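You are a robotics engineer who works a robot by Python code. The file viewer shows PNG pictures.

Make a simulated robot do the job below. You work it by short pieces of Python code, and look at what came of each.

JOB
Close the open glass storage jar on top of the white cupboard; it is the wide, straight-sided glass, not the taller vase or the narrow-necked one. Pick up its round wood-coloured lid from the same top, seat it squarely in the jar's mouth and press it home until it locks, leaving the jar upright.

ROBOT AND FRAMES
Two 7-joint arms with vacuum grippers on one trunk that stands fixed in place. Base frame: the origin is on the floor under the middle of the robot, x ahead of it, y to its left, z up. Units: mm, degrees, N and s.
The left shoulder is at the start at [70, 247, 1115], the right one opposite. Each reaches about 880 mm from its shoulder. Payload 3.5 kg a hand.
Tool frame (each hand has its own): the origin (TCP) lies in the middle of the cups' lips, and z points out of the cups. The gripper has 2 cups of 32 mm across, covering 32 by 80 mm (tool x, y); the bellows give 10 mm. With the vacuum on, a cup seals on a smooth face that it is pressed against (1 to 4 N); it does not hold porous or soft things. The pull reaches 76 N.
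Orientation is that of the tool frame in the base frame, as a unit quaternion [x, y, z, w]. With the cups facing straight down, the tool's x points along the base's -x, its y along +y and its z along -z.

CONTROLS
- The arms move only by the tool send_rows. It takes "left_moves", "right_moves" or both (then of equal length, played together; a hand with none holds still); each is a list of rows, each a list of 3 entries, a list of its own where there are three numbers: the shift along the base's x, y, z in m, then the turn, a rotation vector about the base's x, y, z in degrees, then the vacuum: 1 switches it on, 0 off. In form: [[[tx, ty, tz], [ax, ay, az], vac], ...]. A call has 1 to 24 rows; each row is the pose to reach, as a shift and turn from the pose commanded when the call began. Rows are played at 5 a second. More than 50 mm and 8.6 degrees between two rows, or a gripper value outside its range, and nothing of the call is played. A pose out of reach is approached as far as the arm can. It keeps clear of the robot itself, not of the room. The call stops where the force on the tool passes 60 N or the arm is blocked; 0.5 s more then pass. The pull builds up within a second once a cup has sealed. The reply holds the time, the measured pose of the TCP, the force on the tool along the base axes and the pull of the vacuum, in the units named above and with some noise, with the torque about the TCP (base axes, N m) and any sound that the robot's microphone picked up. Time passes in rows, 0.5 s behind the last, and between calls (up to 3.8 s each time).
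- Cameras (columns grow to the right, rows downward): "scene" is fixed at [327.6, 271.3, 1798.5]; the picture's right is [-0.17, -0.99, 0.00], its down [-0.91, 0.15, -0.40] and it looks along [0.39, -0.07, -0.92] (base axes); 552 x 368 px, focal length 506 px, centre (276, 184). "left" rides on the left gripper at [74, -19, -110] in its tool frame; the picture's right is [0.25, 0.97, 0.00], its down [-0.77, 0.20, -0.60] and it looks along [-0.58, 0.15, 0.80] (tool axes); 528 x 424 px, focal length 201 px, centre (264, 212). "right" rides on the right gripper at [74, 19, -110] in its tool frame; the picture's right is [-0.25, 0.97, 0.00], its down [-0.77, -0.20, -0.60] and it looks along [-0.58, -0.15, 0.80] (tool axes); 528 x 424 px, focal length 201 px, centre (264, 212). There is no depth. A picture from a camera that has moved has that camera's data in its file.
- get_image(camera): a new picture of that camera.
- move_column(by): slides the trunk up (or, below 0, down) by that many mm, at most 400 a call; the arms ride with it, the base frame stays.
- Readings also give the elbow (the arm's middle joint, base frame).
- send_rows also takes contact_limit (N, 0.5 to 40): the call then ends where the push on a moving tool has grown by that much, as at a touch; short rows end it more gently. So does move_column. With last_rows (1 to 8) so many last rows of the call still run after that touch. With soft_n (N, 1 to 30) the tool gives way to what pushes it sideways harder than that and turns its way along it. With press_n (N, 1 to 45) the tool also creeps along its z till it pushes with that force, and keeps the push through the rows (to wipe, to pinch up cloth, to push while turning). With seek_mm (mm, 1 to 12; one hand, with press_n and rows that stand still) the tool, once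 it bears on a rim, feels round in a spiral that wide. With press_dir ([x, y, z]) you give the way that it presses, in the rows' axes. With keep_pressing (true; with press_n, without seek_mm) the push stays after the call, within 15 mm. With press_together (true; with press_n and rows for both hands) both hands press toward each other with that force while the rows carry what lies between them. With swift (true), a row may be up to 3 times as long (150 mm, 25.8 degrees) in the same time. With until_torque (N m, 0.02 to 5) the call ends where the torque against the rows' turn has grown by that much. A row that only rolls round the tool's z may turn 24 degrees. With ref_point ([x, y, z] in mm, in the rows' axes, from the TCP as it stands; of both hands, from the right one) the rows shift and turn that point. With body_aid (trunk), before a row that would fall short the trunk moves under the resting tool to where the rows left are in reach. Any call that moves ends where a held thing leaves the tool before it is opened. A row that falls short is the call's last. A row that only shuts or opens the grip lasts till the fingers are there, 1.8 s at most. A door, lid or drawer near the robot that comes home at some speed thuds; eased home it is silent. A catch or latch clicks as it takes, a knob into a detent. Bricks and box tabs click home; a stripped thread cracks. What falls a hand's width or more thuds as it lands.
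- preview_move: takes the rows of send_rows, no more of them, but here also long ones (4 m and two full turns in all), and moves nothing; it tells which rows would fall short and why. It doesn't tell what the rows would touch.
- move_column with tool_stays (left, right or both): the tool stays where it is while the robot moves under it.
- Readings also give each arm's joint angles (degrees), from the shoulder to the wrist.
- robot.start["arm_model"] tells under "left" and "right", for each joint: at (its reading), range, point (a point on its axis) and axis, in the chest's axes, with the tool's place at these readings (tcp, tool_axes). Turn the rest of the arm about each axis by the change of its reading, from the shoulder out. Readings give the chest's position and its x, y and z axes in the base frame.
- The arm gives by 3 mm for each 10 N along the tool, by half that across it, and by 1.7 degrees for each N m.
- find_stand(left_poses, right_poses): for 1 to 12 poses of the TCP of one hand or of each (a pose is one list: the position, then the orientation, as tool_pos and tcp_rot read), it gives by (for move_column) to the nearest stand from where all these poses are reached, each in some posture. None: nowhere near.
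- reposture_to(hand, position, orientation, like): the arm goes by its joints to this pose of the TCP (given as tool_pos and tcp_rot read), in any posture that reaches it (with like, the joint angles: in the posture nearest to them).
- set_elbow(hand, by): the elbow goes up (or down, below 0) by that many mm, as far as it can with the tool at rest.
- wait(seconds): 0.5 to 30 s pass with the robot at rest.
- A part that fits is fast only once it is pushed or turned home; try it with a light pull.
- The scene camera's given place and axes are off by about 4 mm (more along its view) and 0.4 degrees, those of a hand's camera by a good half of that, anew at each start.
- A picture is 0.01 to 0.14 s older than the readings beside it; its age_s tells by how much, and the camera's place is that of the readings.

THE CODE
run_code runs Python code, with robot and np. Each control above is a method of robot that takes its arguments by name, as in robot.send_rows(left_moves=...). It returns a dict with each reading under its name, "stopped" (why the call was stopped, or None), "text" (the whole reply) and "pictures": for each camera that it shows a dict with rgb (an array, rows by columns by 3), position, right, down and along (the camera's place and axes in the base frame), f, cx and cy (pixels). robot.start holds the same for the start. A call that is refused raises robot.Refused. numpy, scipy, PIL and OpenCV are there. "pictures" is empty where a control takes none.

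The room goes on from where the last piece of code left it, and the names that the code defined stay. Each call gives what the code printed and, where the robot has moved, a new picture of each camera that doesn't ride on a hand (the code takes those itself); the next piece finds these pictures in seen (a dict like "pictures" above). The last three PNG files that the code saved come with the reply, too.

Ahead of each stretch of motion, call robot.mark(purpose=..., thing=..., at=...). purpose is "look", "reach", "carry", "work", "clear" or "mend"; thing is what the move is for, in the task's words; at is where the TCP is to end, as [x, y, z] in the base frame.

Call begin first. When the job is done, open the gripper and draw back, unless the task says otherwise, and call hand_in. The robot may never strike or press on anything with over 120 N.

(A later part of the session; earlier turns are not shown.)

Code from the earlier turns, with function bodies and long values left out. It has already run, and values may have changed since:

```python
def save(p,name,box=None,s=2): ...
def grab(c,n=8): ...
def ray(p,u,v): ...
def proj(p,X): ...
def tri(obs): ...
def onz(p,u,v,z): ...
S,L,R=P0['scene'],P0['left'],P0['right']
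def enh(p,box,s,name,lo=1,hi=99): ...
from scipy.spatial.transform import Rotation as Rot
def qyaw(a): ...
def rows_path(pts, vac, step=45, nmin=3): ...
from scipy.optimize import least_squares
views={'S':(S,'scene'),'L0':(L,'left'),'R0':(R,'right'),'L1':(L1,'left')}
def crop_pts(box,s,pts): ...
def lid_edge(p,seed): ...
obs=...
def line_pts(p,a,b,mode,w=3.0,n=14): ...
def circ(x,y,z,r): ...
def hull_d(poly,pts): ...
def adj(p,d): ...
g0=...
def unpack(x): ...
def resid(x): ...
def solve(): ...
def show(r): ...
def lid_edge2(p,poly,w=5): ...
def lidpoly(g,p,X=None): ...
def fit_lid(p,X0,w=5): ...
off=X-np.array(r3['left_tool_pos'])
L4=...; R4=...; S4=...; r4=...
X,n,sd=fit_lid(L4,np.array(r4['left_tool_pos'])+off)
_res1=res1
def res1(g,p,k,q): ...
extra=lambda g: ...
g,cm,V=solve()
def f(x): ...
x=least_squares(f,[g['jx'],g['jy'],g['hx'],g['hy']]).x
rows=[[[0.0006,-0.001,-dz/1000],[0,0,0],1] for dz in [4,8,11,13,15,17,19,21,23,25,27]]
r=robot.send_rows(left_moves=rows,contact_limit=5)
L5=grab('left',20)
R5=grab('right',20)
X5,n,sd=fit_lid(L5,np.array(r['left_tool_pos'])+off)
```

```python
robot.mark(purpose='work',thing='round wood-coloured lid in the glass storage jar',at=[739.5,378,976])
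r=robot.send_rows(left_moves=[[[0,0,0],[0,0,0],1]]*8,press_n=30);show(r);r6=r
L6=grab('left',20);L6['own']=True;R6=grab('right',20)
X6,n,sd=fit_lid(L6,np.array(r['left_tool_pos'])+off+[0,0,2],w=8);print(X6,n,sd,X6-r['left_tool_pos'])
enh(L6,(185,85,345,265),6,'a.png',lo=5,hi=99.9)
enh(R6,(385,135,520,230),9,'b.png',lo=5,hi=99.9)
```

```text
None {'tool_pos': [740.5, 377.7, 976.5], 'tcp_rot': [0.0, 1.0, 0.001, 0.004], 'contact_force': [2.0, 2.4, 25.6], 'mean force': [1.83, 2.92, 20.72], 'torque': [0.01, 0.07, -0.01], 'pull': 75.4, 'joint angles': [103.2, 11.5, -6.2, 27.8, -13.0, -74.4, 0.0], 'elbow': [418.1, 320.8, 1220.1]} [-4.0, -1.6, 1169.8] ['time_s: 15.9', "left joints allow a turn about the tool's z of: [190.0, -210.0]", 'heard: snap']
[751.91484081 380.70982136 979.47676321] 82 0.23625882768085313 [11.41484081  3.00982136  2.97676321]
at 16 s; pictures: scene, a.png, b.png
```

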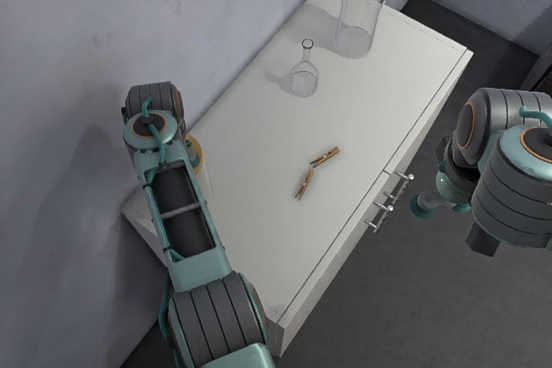

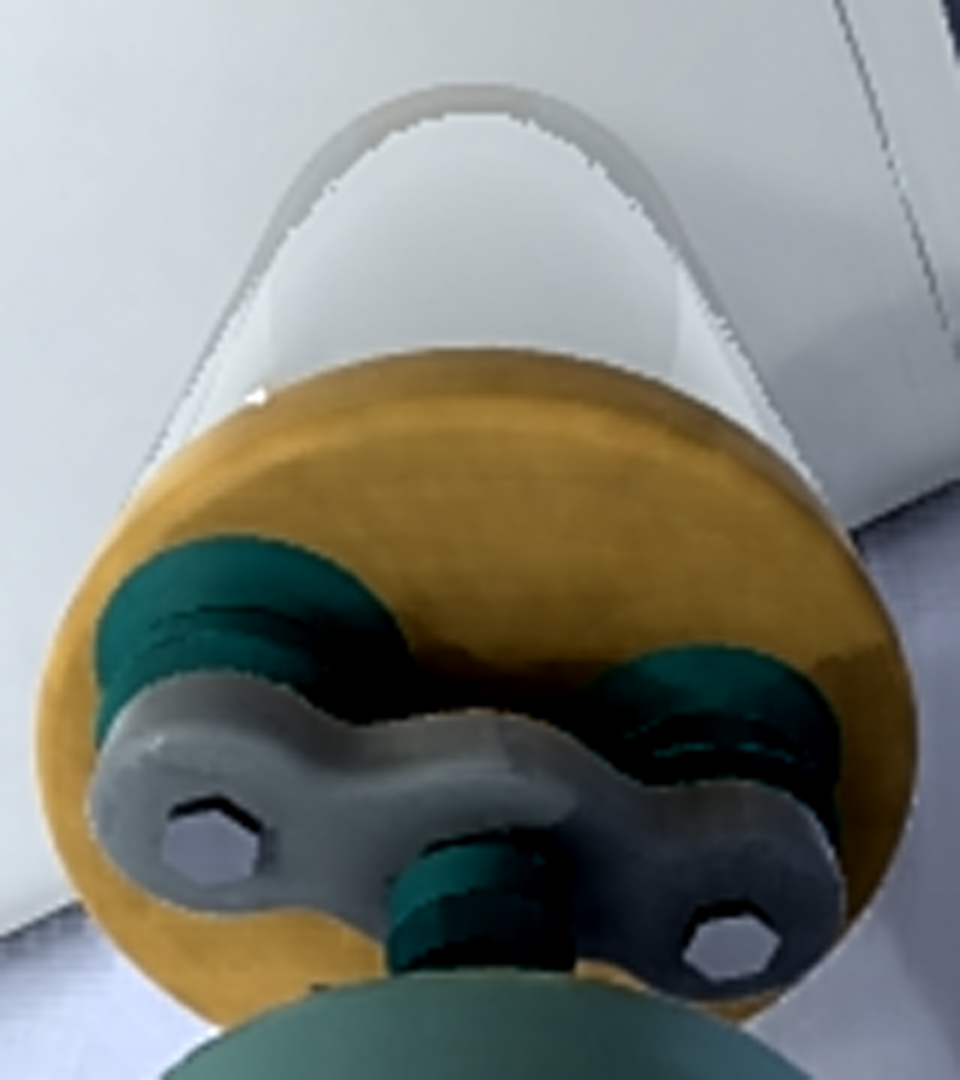

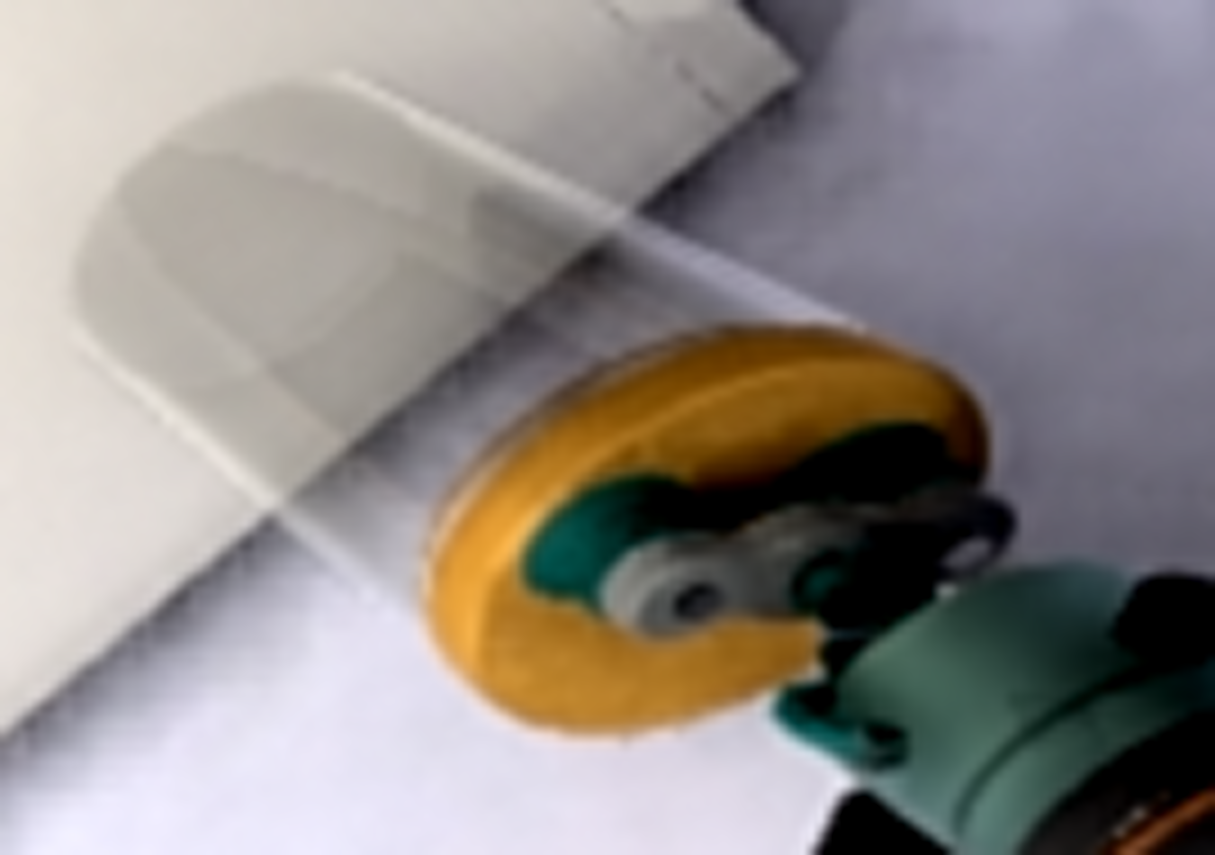

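```python
robot.mark(purpose='work',thing='round wood-coloured lid, light pull to check the lock',at=[740,378,984])
r=robot.send_rows(left_moves=[[[0,0,dz/1000],[0,0,0],1] for dz in (3,6,8)]);show(r)
fz=r['left_contact_force'][2];z=r['left_tool_pos'][2]
need=984.0-z+0.33*(fz+3);print('need',need)
if need>1:
    need=min(need,12)
    r=robot.send_rows(left_moves=[[[0,0,need*k/1000],[0,0,0],1] for k in (.35,.7,.9,1,1,1,1)]);show(r)
r7=r
L7=grab('left',20);L7['own']=True;R7=grab('right',20)
X7,n,sd=fit_lid(L7,np.array(r['left_tool_pos'])+off,w=8);print(X7,n,sd,X7-r['left_tool_pos'])
enh(L7,(185,85,345,265),6,'a.png',lo=5,hi=99.9)
enh(R7,(385,135,520,230),9,'b.png',lo=5,hi=99.9)
```

```text
None {'tool_pos': [739.9, 378.4, 974.7], 'tcp_rot': [0.0, 1.0, 0.0, 0.002], 'contact_force': [0.4, 1.4, 10.5], 'torque': [-0.02, -0.01, 0.02], 'pull': 75.9, 'joint angles': [103.9, 11.4, -6.5, 29.2, -13.2, -73.9, 0.1], 'elbow': [418.3, 320.6, 1223.3]} [-1.2, 0.4, 1169.5] ['time_s: 16.8', "left joints allow a turn about the tool's z of: [190.0, -210.0]"]
need 13.754999999999955
None {'tool_pos': [740.2, 378.8, 980.4], 'tcp_rot': [0.0, 1.0, 0.0, -0.002], 'contact_force': [0.2, -0.1, -5.4], 'mean force': [0.04, -0.08, -4.41], 'torque': [-0.02, 0.05, 0.06], 'pull': 75.2, 'joint angles': [104.3, 11.4, -6.4, 29.1, -13.1, -74.7, 0.1], 'elbow': [415.0, 323.6, 1224.3]} [-0.2, 0.2, 1170.1] ['time_s: 18.2', "left joints allow a turn about the tool's z of: [190.0, -210.0]"]
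[751.59823069 381.5915483  982.32322429] 83 0.1877456684244677 [11.39823069  2.7915483   1.92322429]
at 18 s; pictures: scene, a.png, b.png
```

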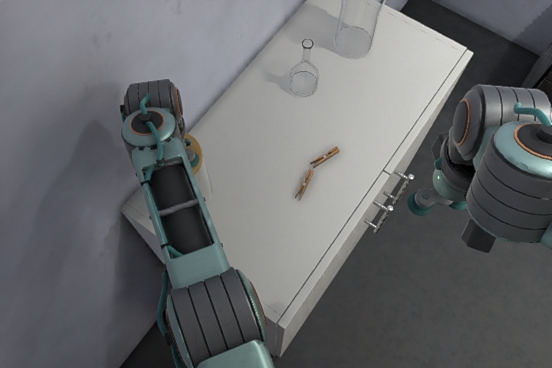

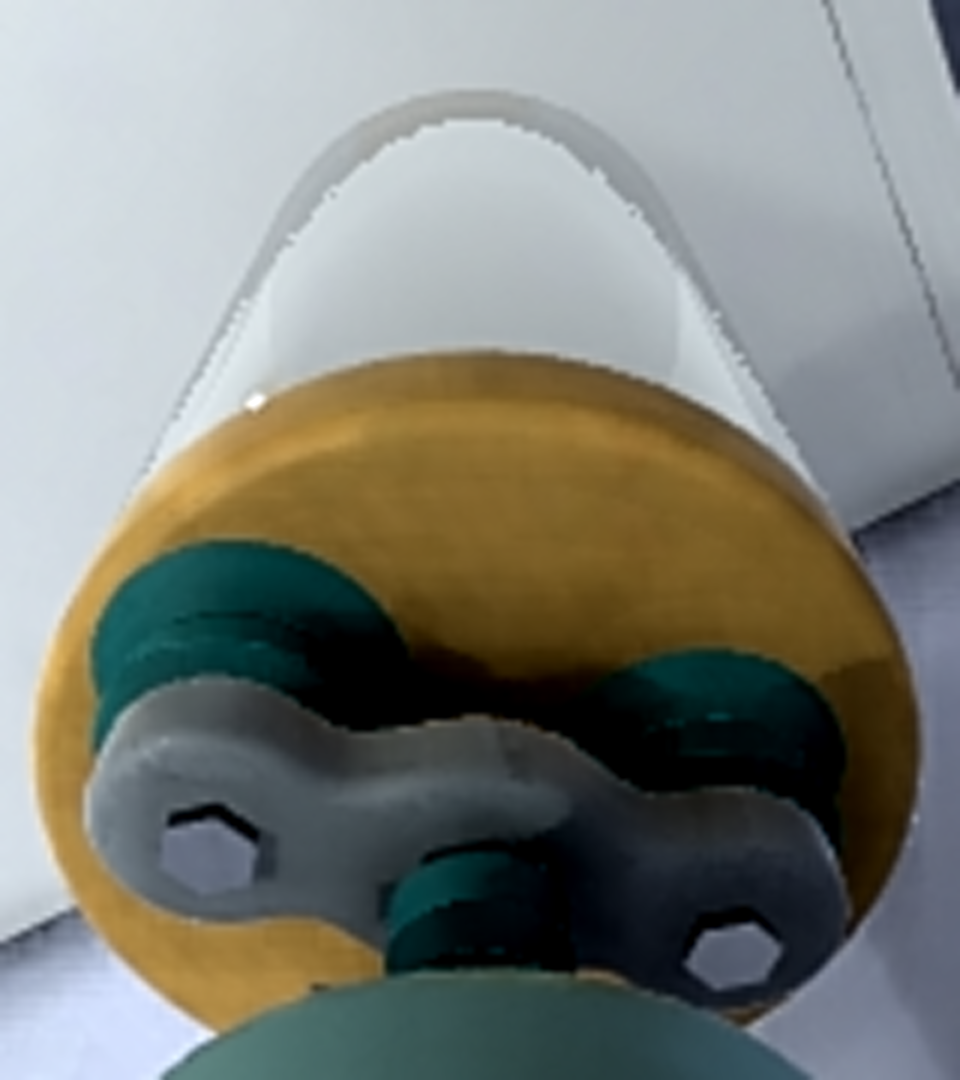

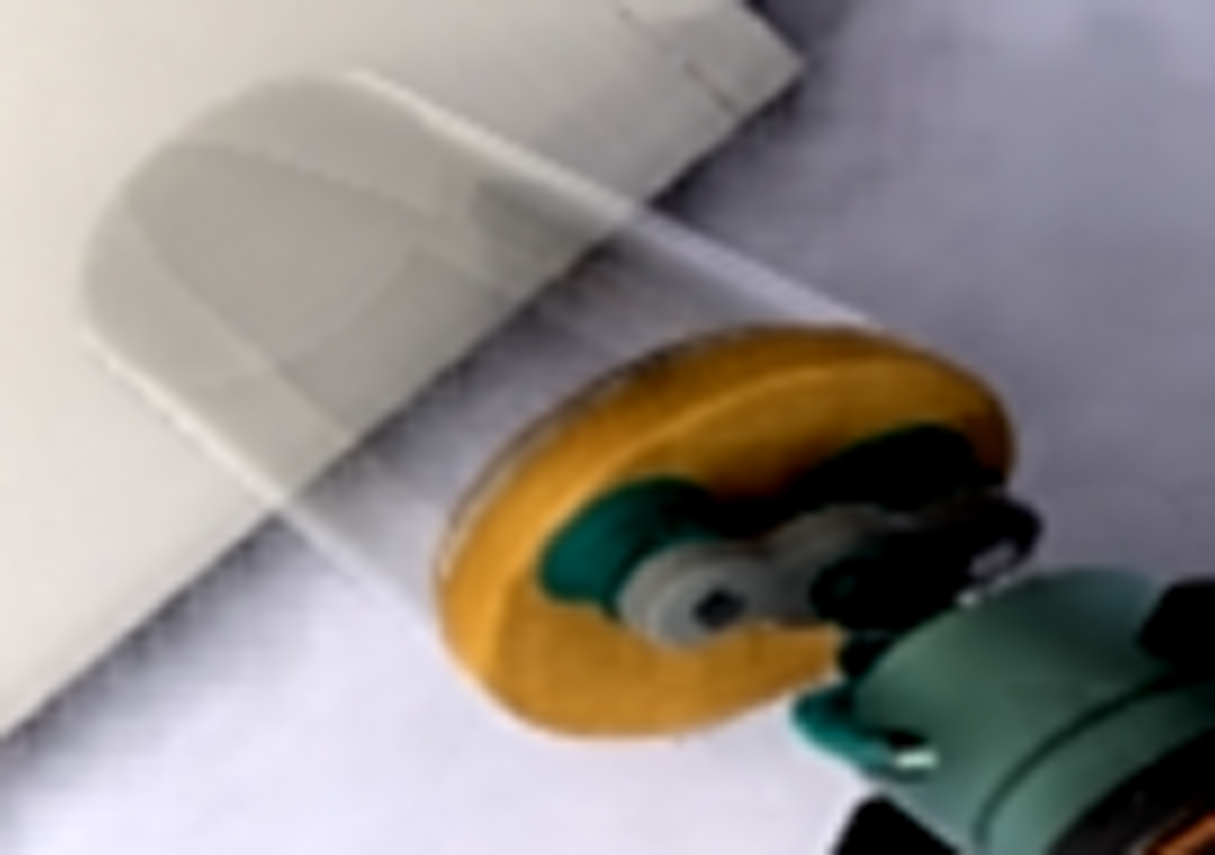

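```python
robot.mark(purpose='work',thing='glass storage jar, rest it after the light pull',at=[740,378,976])
r=robot.send_rows(left_moves=[[[0,0,-dz/1000],[0,0,0],1] for dz in (1.5,3,4.5,6,7,7,7)]);show(r)
if r['left_mean force'][2]>-1.0:
    robot.mark(purpose='clear',thing='round wood-coloured lid',at=[600,340,1090])
    r=robot.send_rows(left_moves=[[[0,0,0],[0,0,0],0]]);show(r)
    if r['left_pull']<3:
        cur=np.array(r['left_tool_pos'])
        rows=rows_path([cur,cur+[0,0,70],[700,368,1085],[600,340,1090]],0,step=30)
        pv=robot.preview_move(left_moves=rows)['text'];print(pv)
        r=robot.send_rows(left_moves=rows);show(r)
L8=grab('left',20);R8=grab('right',20);S8=grab('scene',12)
save(L8,'l.png',s=2.5)
enh(R8,(385,135,520,230),9,'b.png',lo=1,hi=99.9)
enh(S8,(130,120,310,250),7,'s.png')
```

```text
None {'tool_pos': [739.9, 376.2, 975.9], 'tcp_rot': [0.0, 1.0, 0.0, 0.0], 'contact_force': [-0.5, 1.1, 2.7], 'mean force': [-1.66, 0.79, 2.45], 'torque': [0.01, 0.02, -0.01], 'pull': 75.5, 'joint angles': [103.9, 11.4, -6.4, 28.9, -13.0, -74.4, 0.0], 'elbow': [419.9, 321.5, 1222.8]} [-0.7, -0.6, 1169.2] ['time_s: 19.7', "left joints allow a turn about the tool's z of: [190.0, -210.0]"]
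None {'tool_pos': [740.6, 377.7, 974.9], 'tcp_rot': [0.0, 1.0, 0.0, 0.001], 'contact_force': [-0.2, -0.9, 3.8], 'mean force': [-1.35, 0.55, 3.31], 'torque': [-0.01, 0.01, 0.01], 'pull': 0.0, 'joint angles': [103.8, 11.4, -6.3, 28.7, -13.0, -74.3, 0.0], 'elbow': [417.0, 320.2, 1224.5]} [-0.3, -0.3, 1169.2] ['time_s: 20.6', "left joints allow a turn about the tool's z of: [190.0, -210.0]"]
every row is in reach
None {'tool_pos': [598.9, 340.5, 1087.9], 'tcp_rot': [0.0, 1.0, 0.0, 0.0], 'contact_force': [0.4, 0.7, -0.4], 'torque': [-0.01, -0.02, 0.01], 'pull': 0.0, 'joint angles': [141.8, 1.3, -17.3, 85.4, -17.4, -56.1, 0.2], 'elbow': [316.5, 263.5, 1429.8]} [-0.5, -0.1, 1169.9] ['time_s: 23.2', "left joints allow a turn about the tool's z of: [210.0, -230.0]"]
at 23 s; pictures: scene, l.png, b.png, s.png
```

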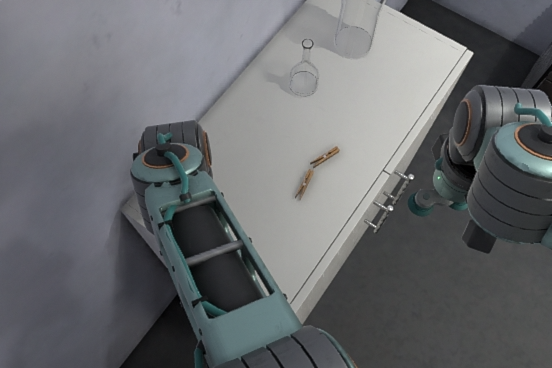

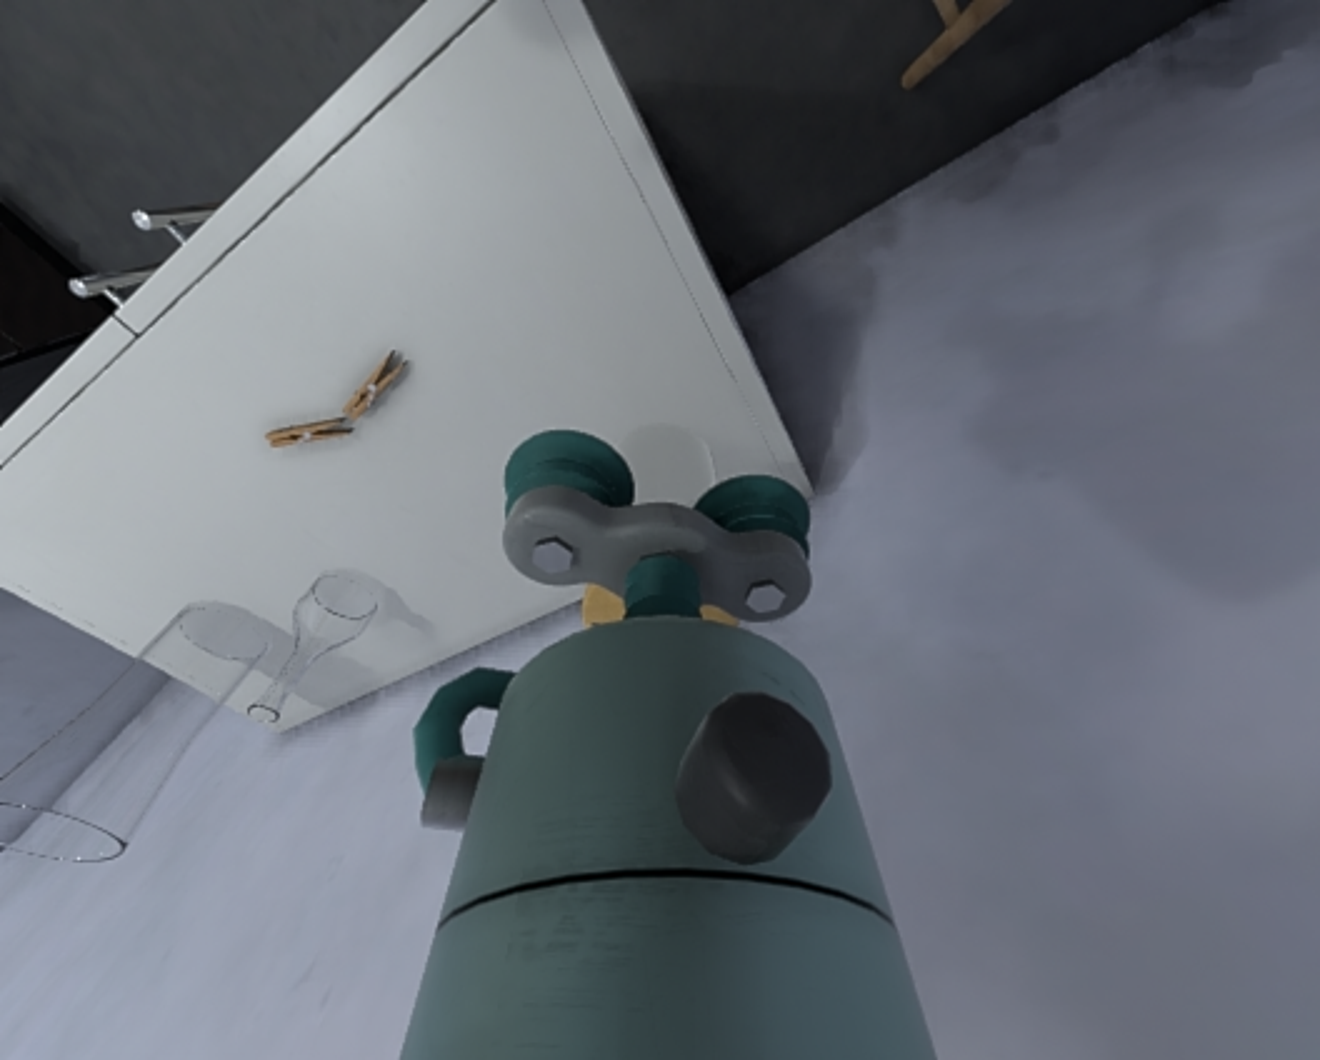

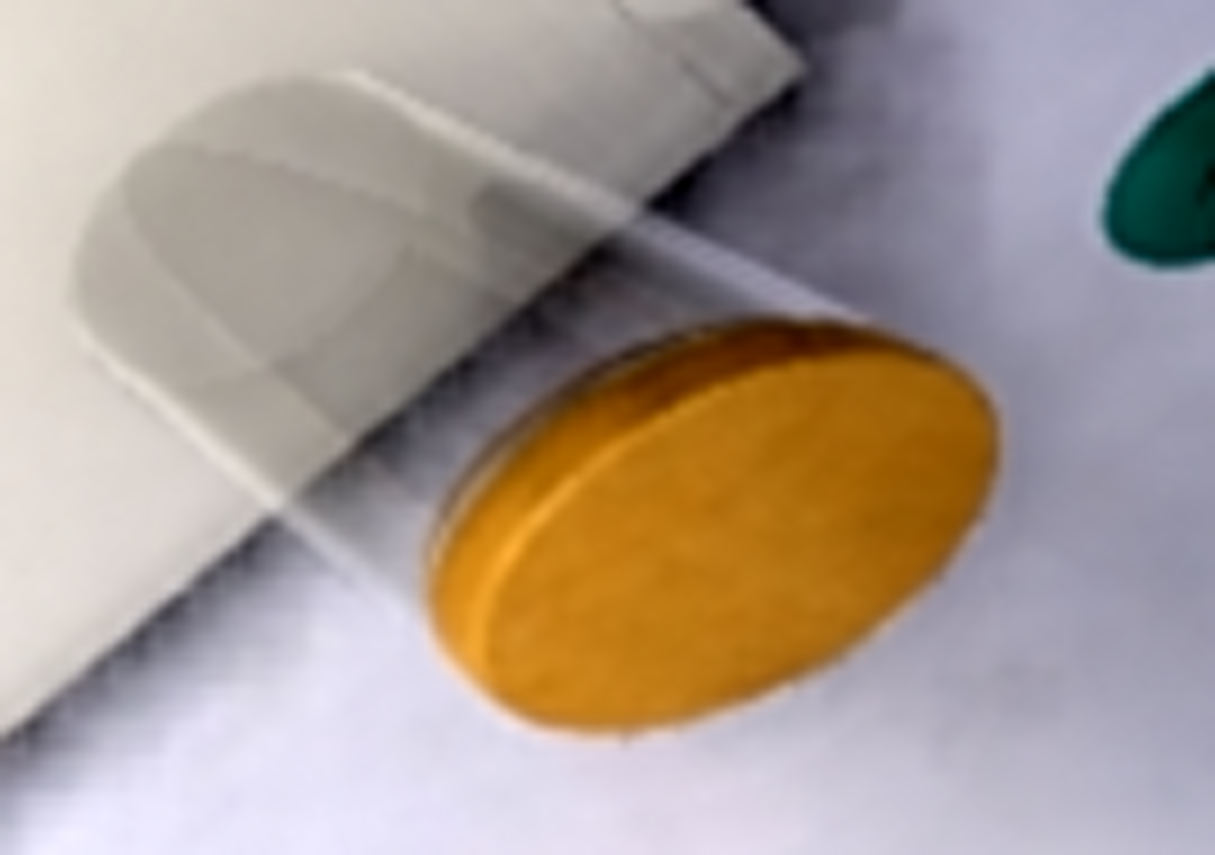

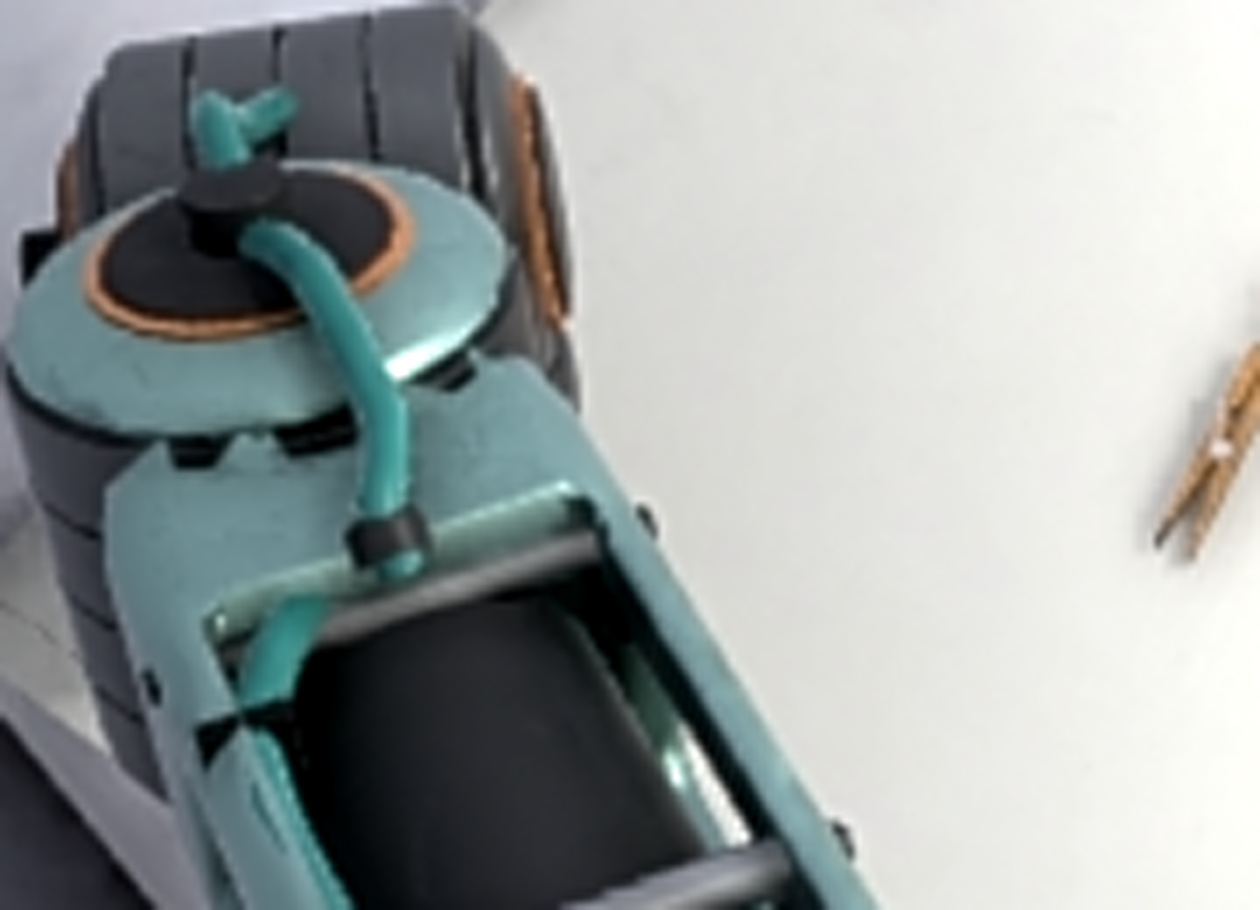

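```python
pa=V['R4'];q=lid_edge2(R8,lidpoly(g,pa,(g['jx'],g['jy'],978)),w=4)
def f(x):
    Rm=Rot.from_rotvec(np.radians([x[1],x[2],0])).as_matrix()
    pts=np.r_[circ(0,0,0,x[3]),circ(0,0,-g['lt'],x[3])]@Rm.T+[g['jx']+x[4]*.73,g['jy']-x[4]*.68,x[0]]
    return hull_d(proj(pa,pts),q)
so=least_squares(f,[978,0.1,0.1,49.5,0.1],loss='soft_l1');print(len(q),so.x,so.fun.std(),'seated would be',g['jz']+g['lt'])
```

```text
122 [ 9.76794793e+02  2.38851086e+00 -1.08809747e+00  4.94885407e+01
  6.75079523e-01] 0.2267191333452213 seated would be 977.2312970665398
at 23 s; pictures: none, as the robot has not moved
```

```python
def tiltfit(p,pa,X,common):
    q=lid_edge2(p,lidpoly(g,pa,X),w=3.2);c=proj(pa,X)
    if common:
        a=np.degrees(np.arctan2(*(q-c).T[::-1]));q=q[(a<-32)|(a>60)]
    def f(x):
        Rm=Rot.from_rotvec(np.radians([x[1],x[2],0])).as_matrix()
        pts=np.r_[circ(0,0,0,49.5),circ(0,0,-g['lt'],49.5)]@Rm.T+[X[0]+x[3]*.73,X[1]-x[3]*.68,x[0]]
        return hull_d(proj(pa,pts),q)
    so=least_squares(f,[X[2],0.1,0.1,0.1],loss='soft_l1',f_scale=.4);return len(q),np.round(so.x,1),round(so.fun.std(),2)
print('on table',tiltfit(R,V['R0'],(g['lx'],g['ly'],g['lz']),False))
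for n,p,z in [('hover',R4,1002.7),('touch',R5,980),('press',R6,977),('pull',R7,981),('final',R8,977)]:
    print(n,tiltfit(p,V['R4'],(g['jx'],g['jy'],z),True))
```

```text
on table (121, array([ 8.245e+02,  2.600e+00, -2.200e+00,  3.000e-01]), np.float64(0.2))
hover (71, array([ 1.0018e+03,  1.7000e+00, -2.0000e-01, -7.0000e-01]), np.float64(0.17))
touch (67, array([ 9.785e+02,  1.300e+00, -9.000e-01,  9.000e-01]), np.float64(0.16))
press (69, array([ 9.77e+02,  2.00e+00, -7.00e-01,  1.50e+00]), np.float64(0.21))
pull (74, array([ 9.803e+02,  1.500e+00, -6.000e-01,  4.000e-01]), np.float64(0.17))
final (79, array([ 9.771e+02,  2.500e+00, -1.200e+00,  6.000e-01]), np.float64(0.23))
at 23 s; pictures: none, as the robot has not moved
```

Request:
hand_in()

```text
Handed in.
```

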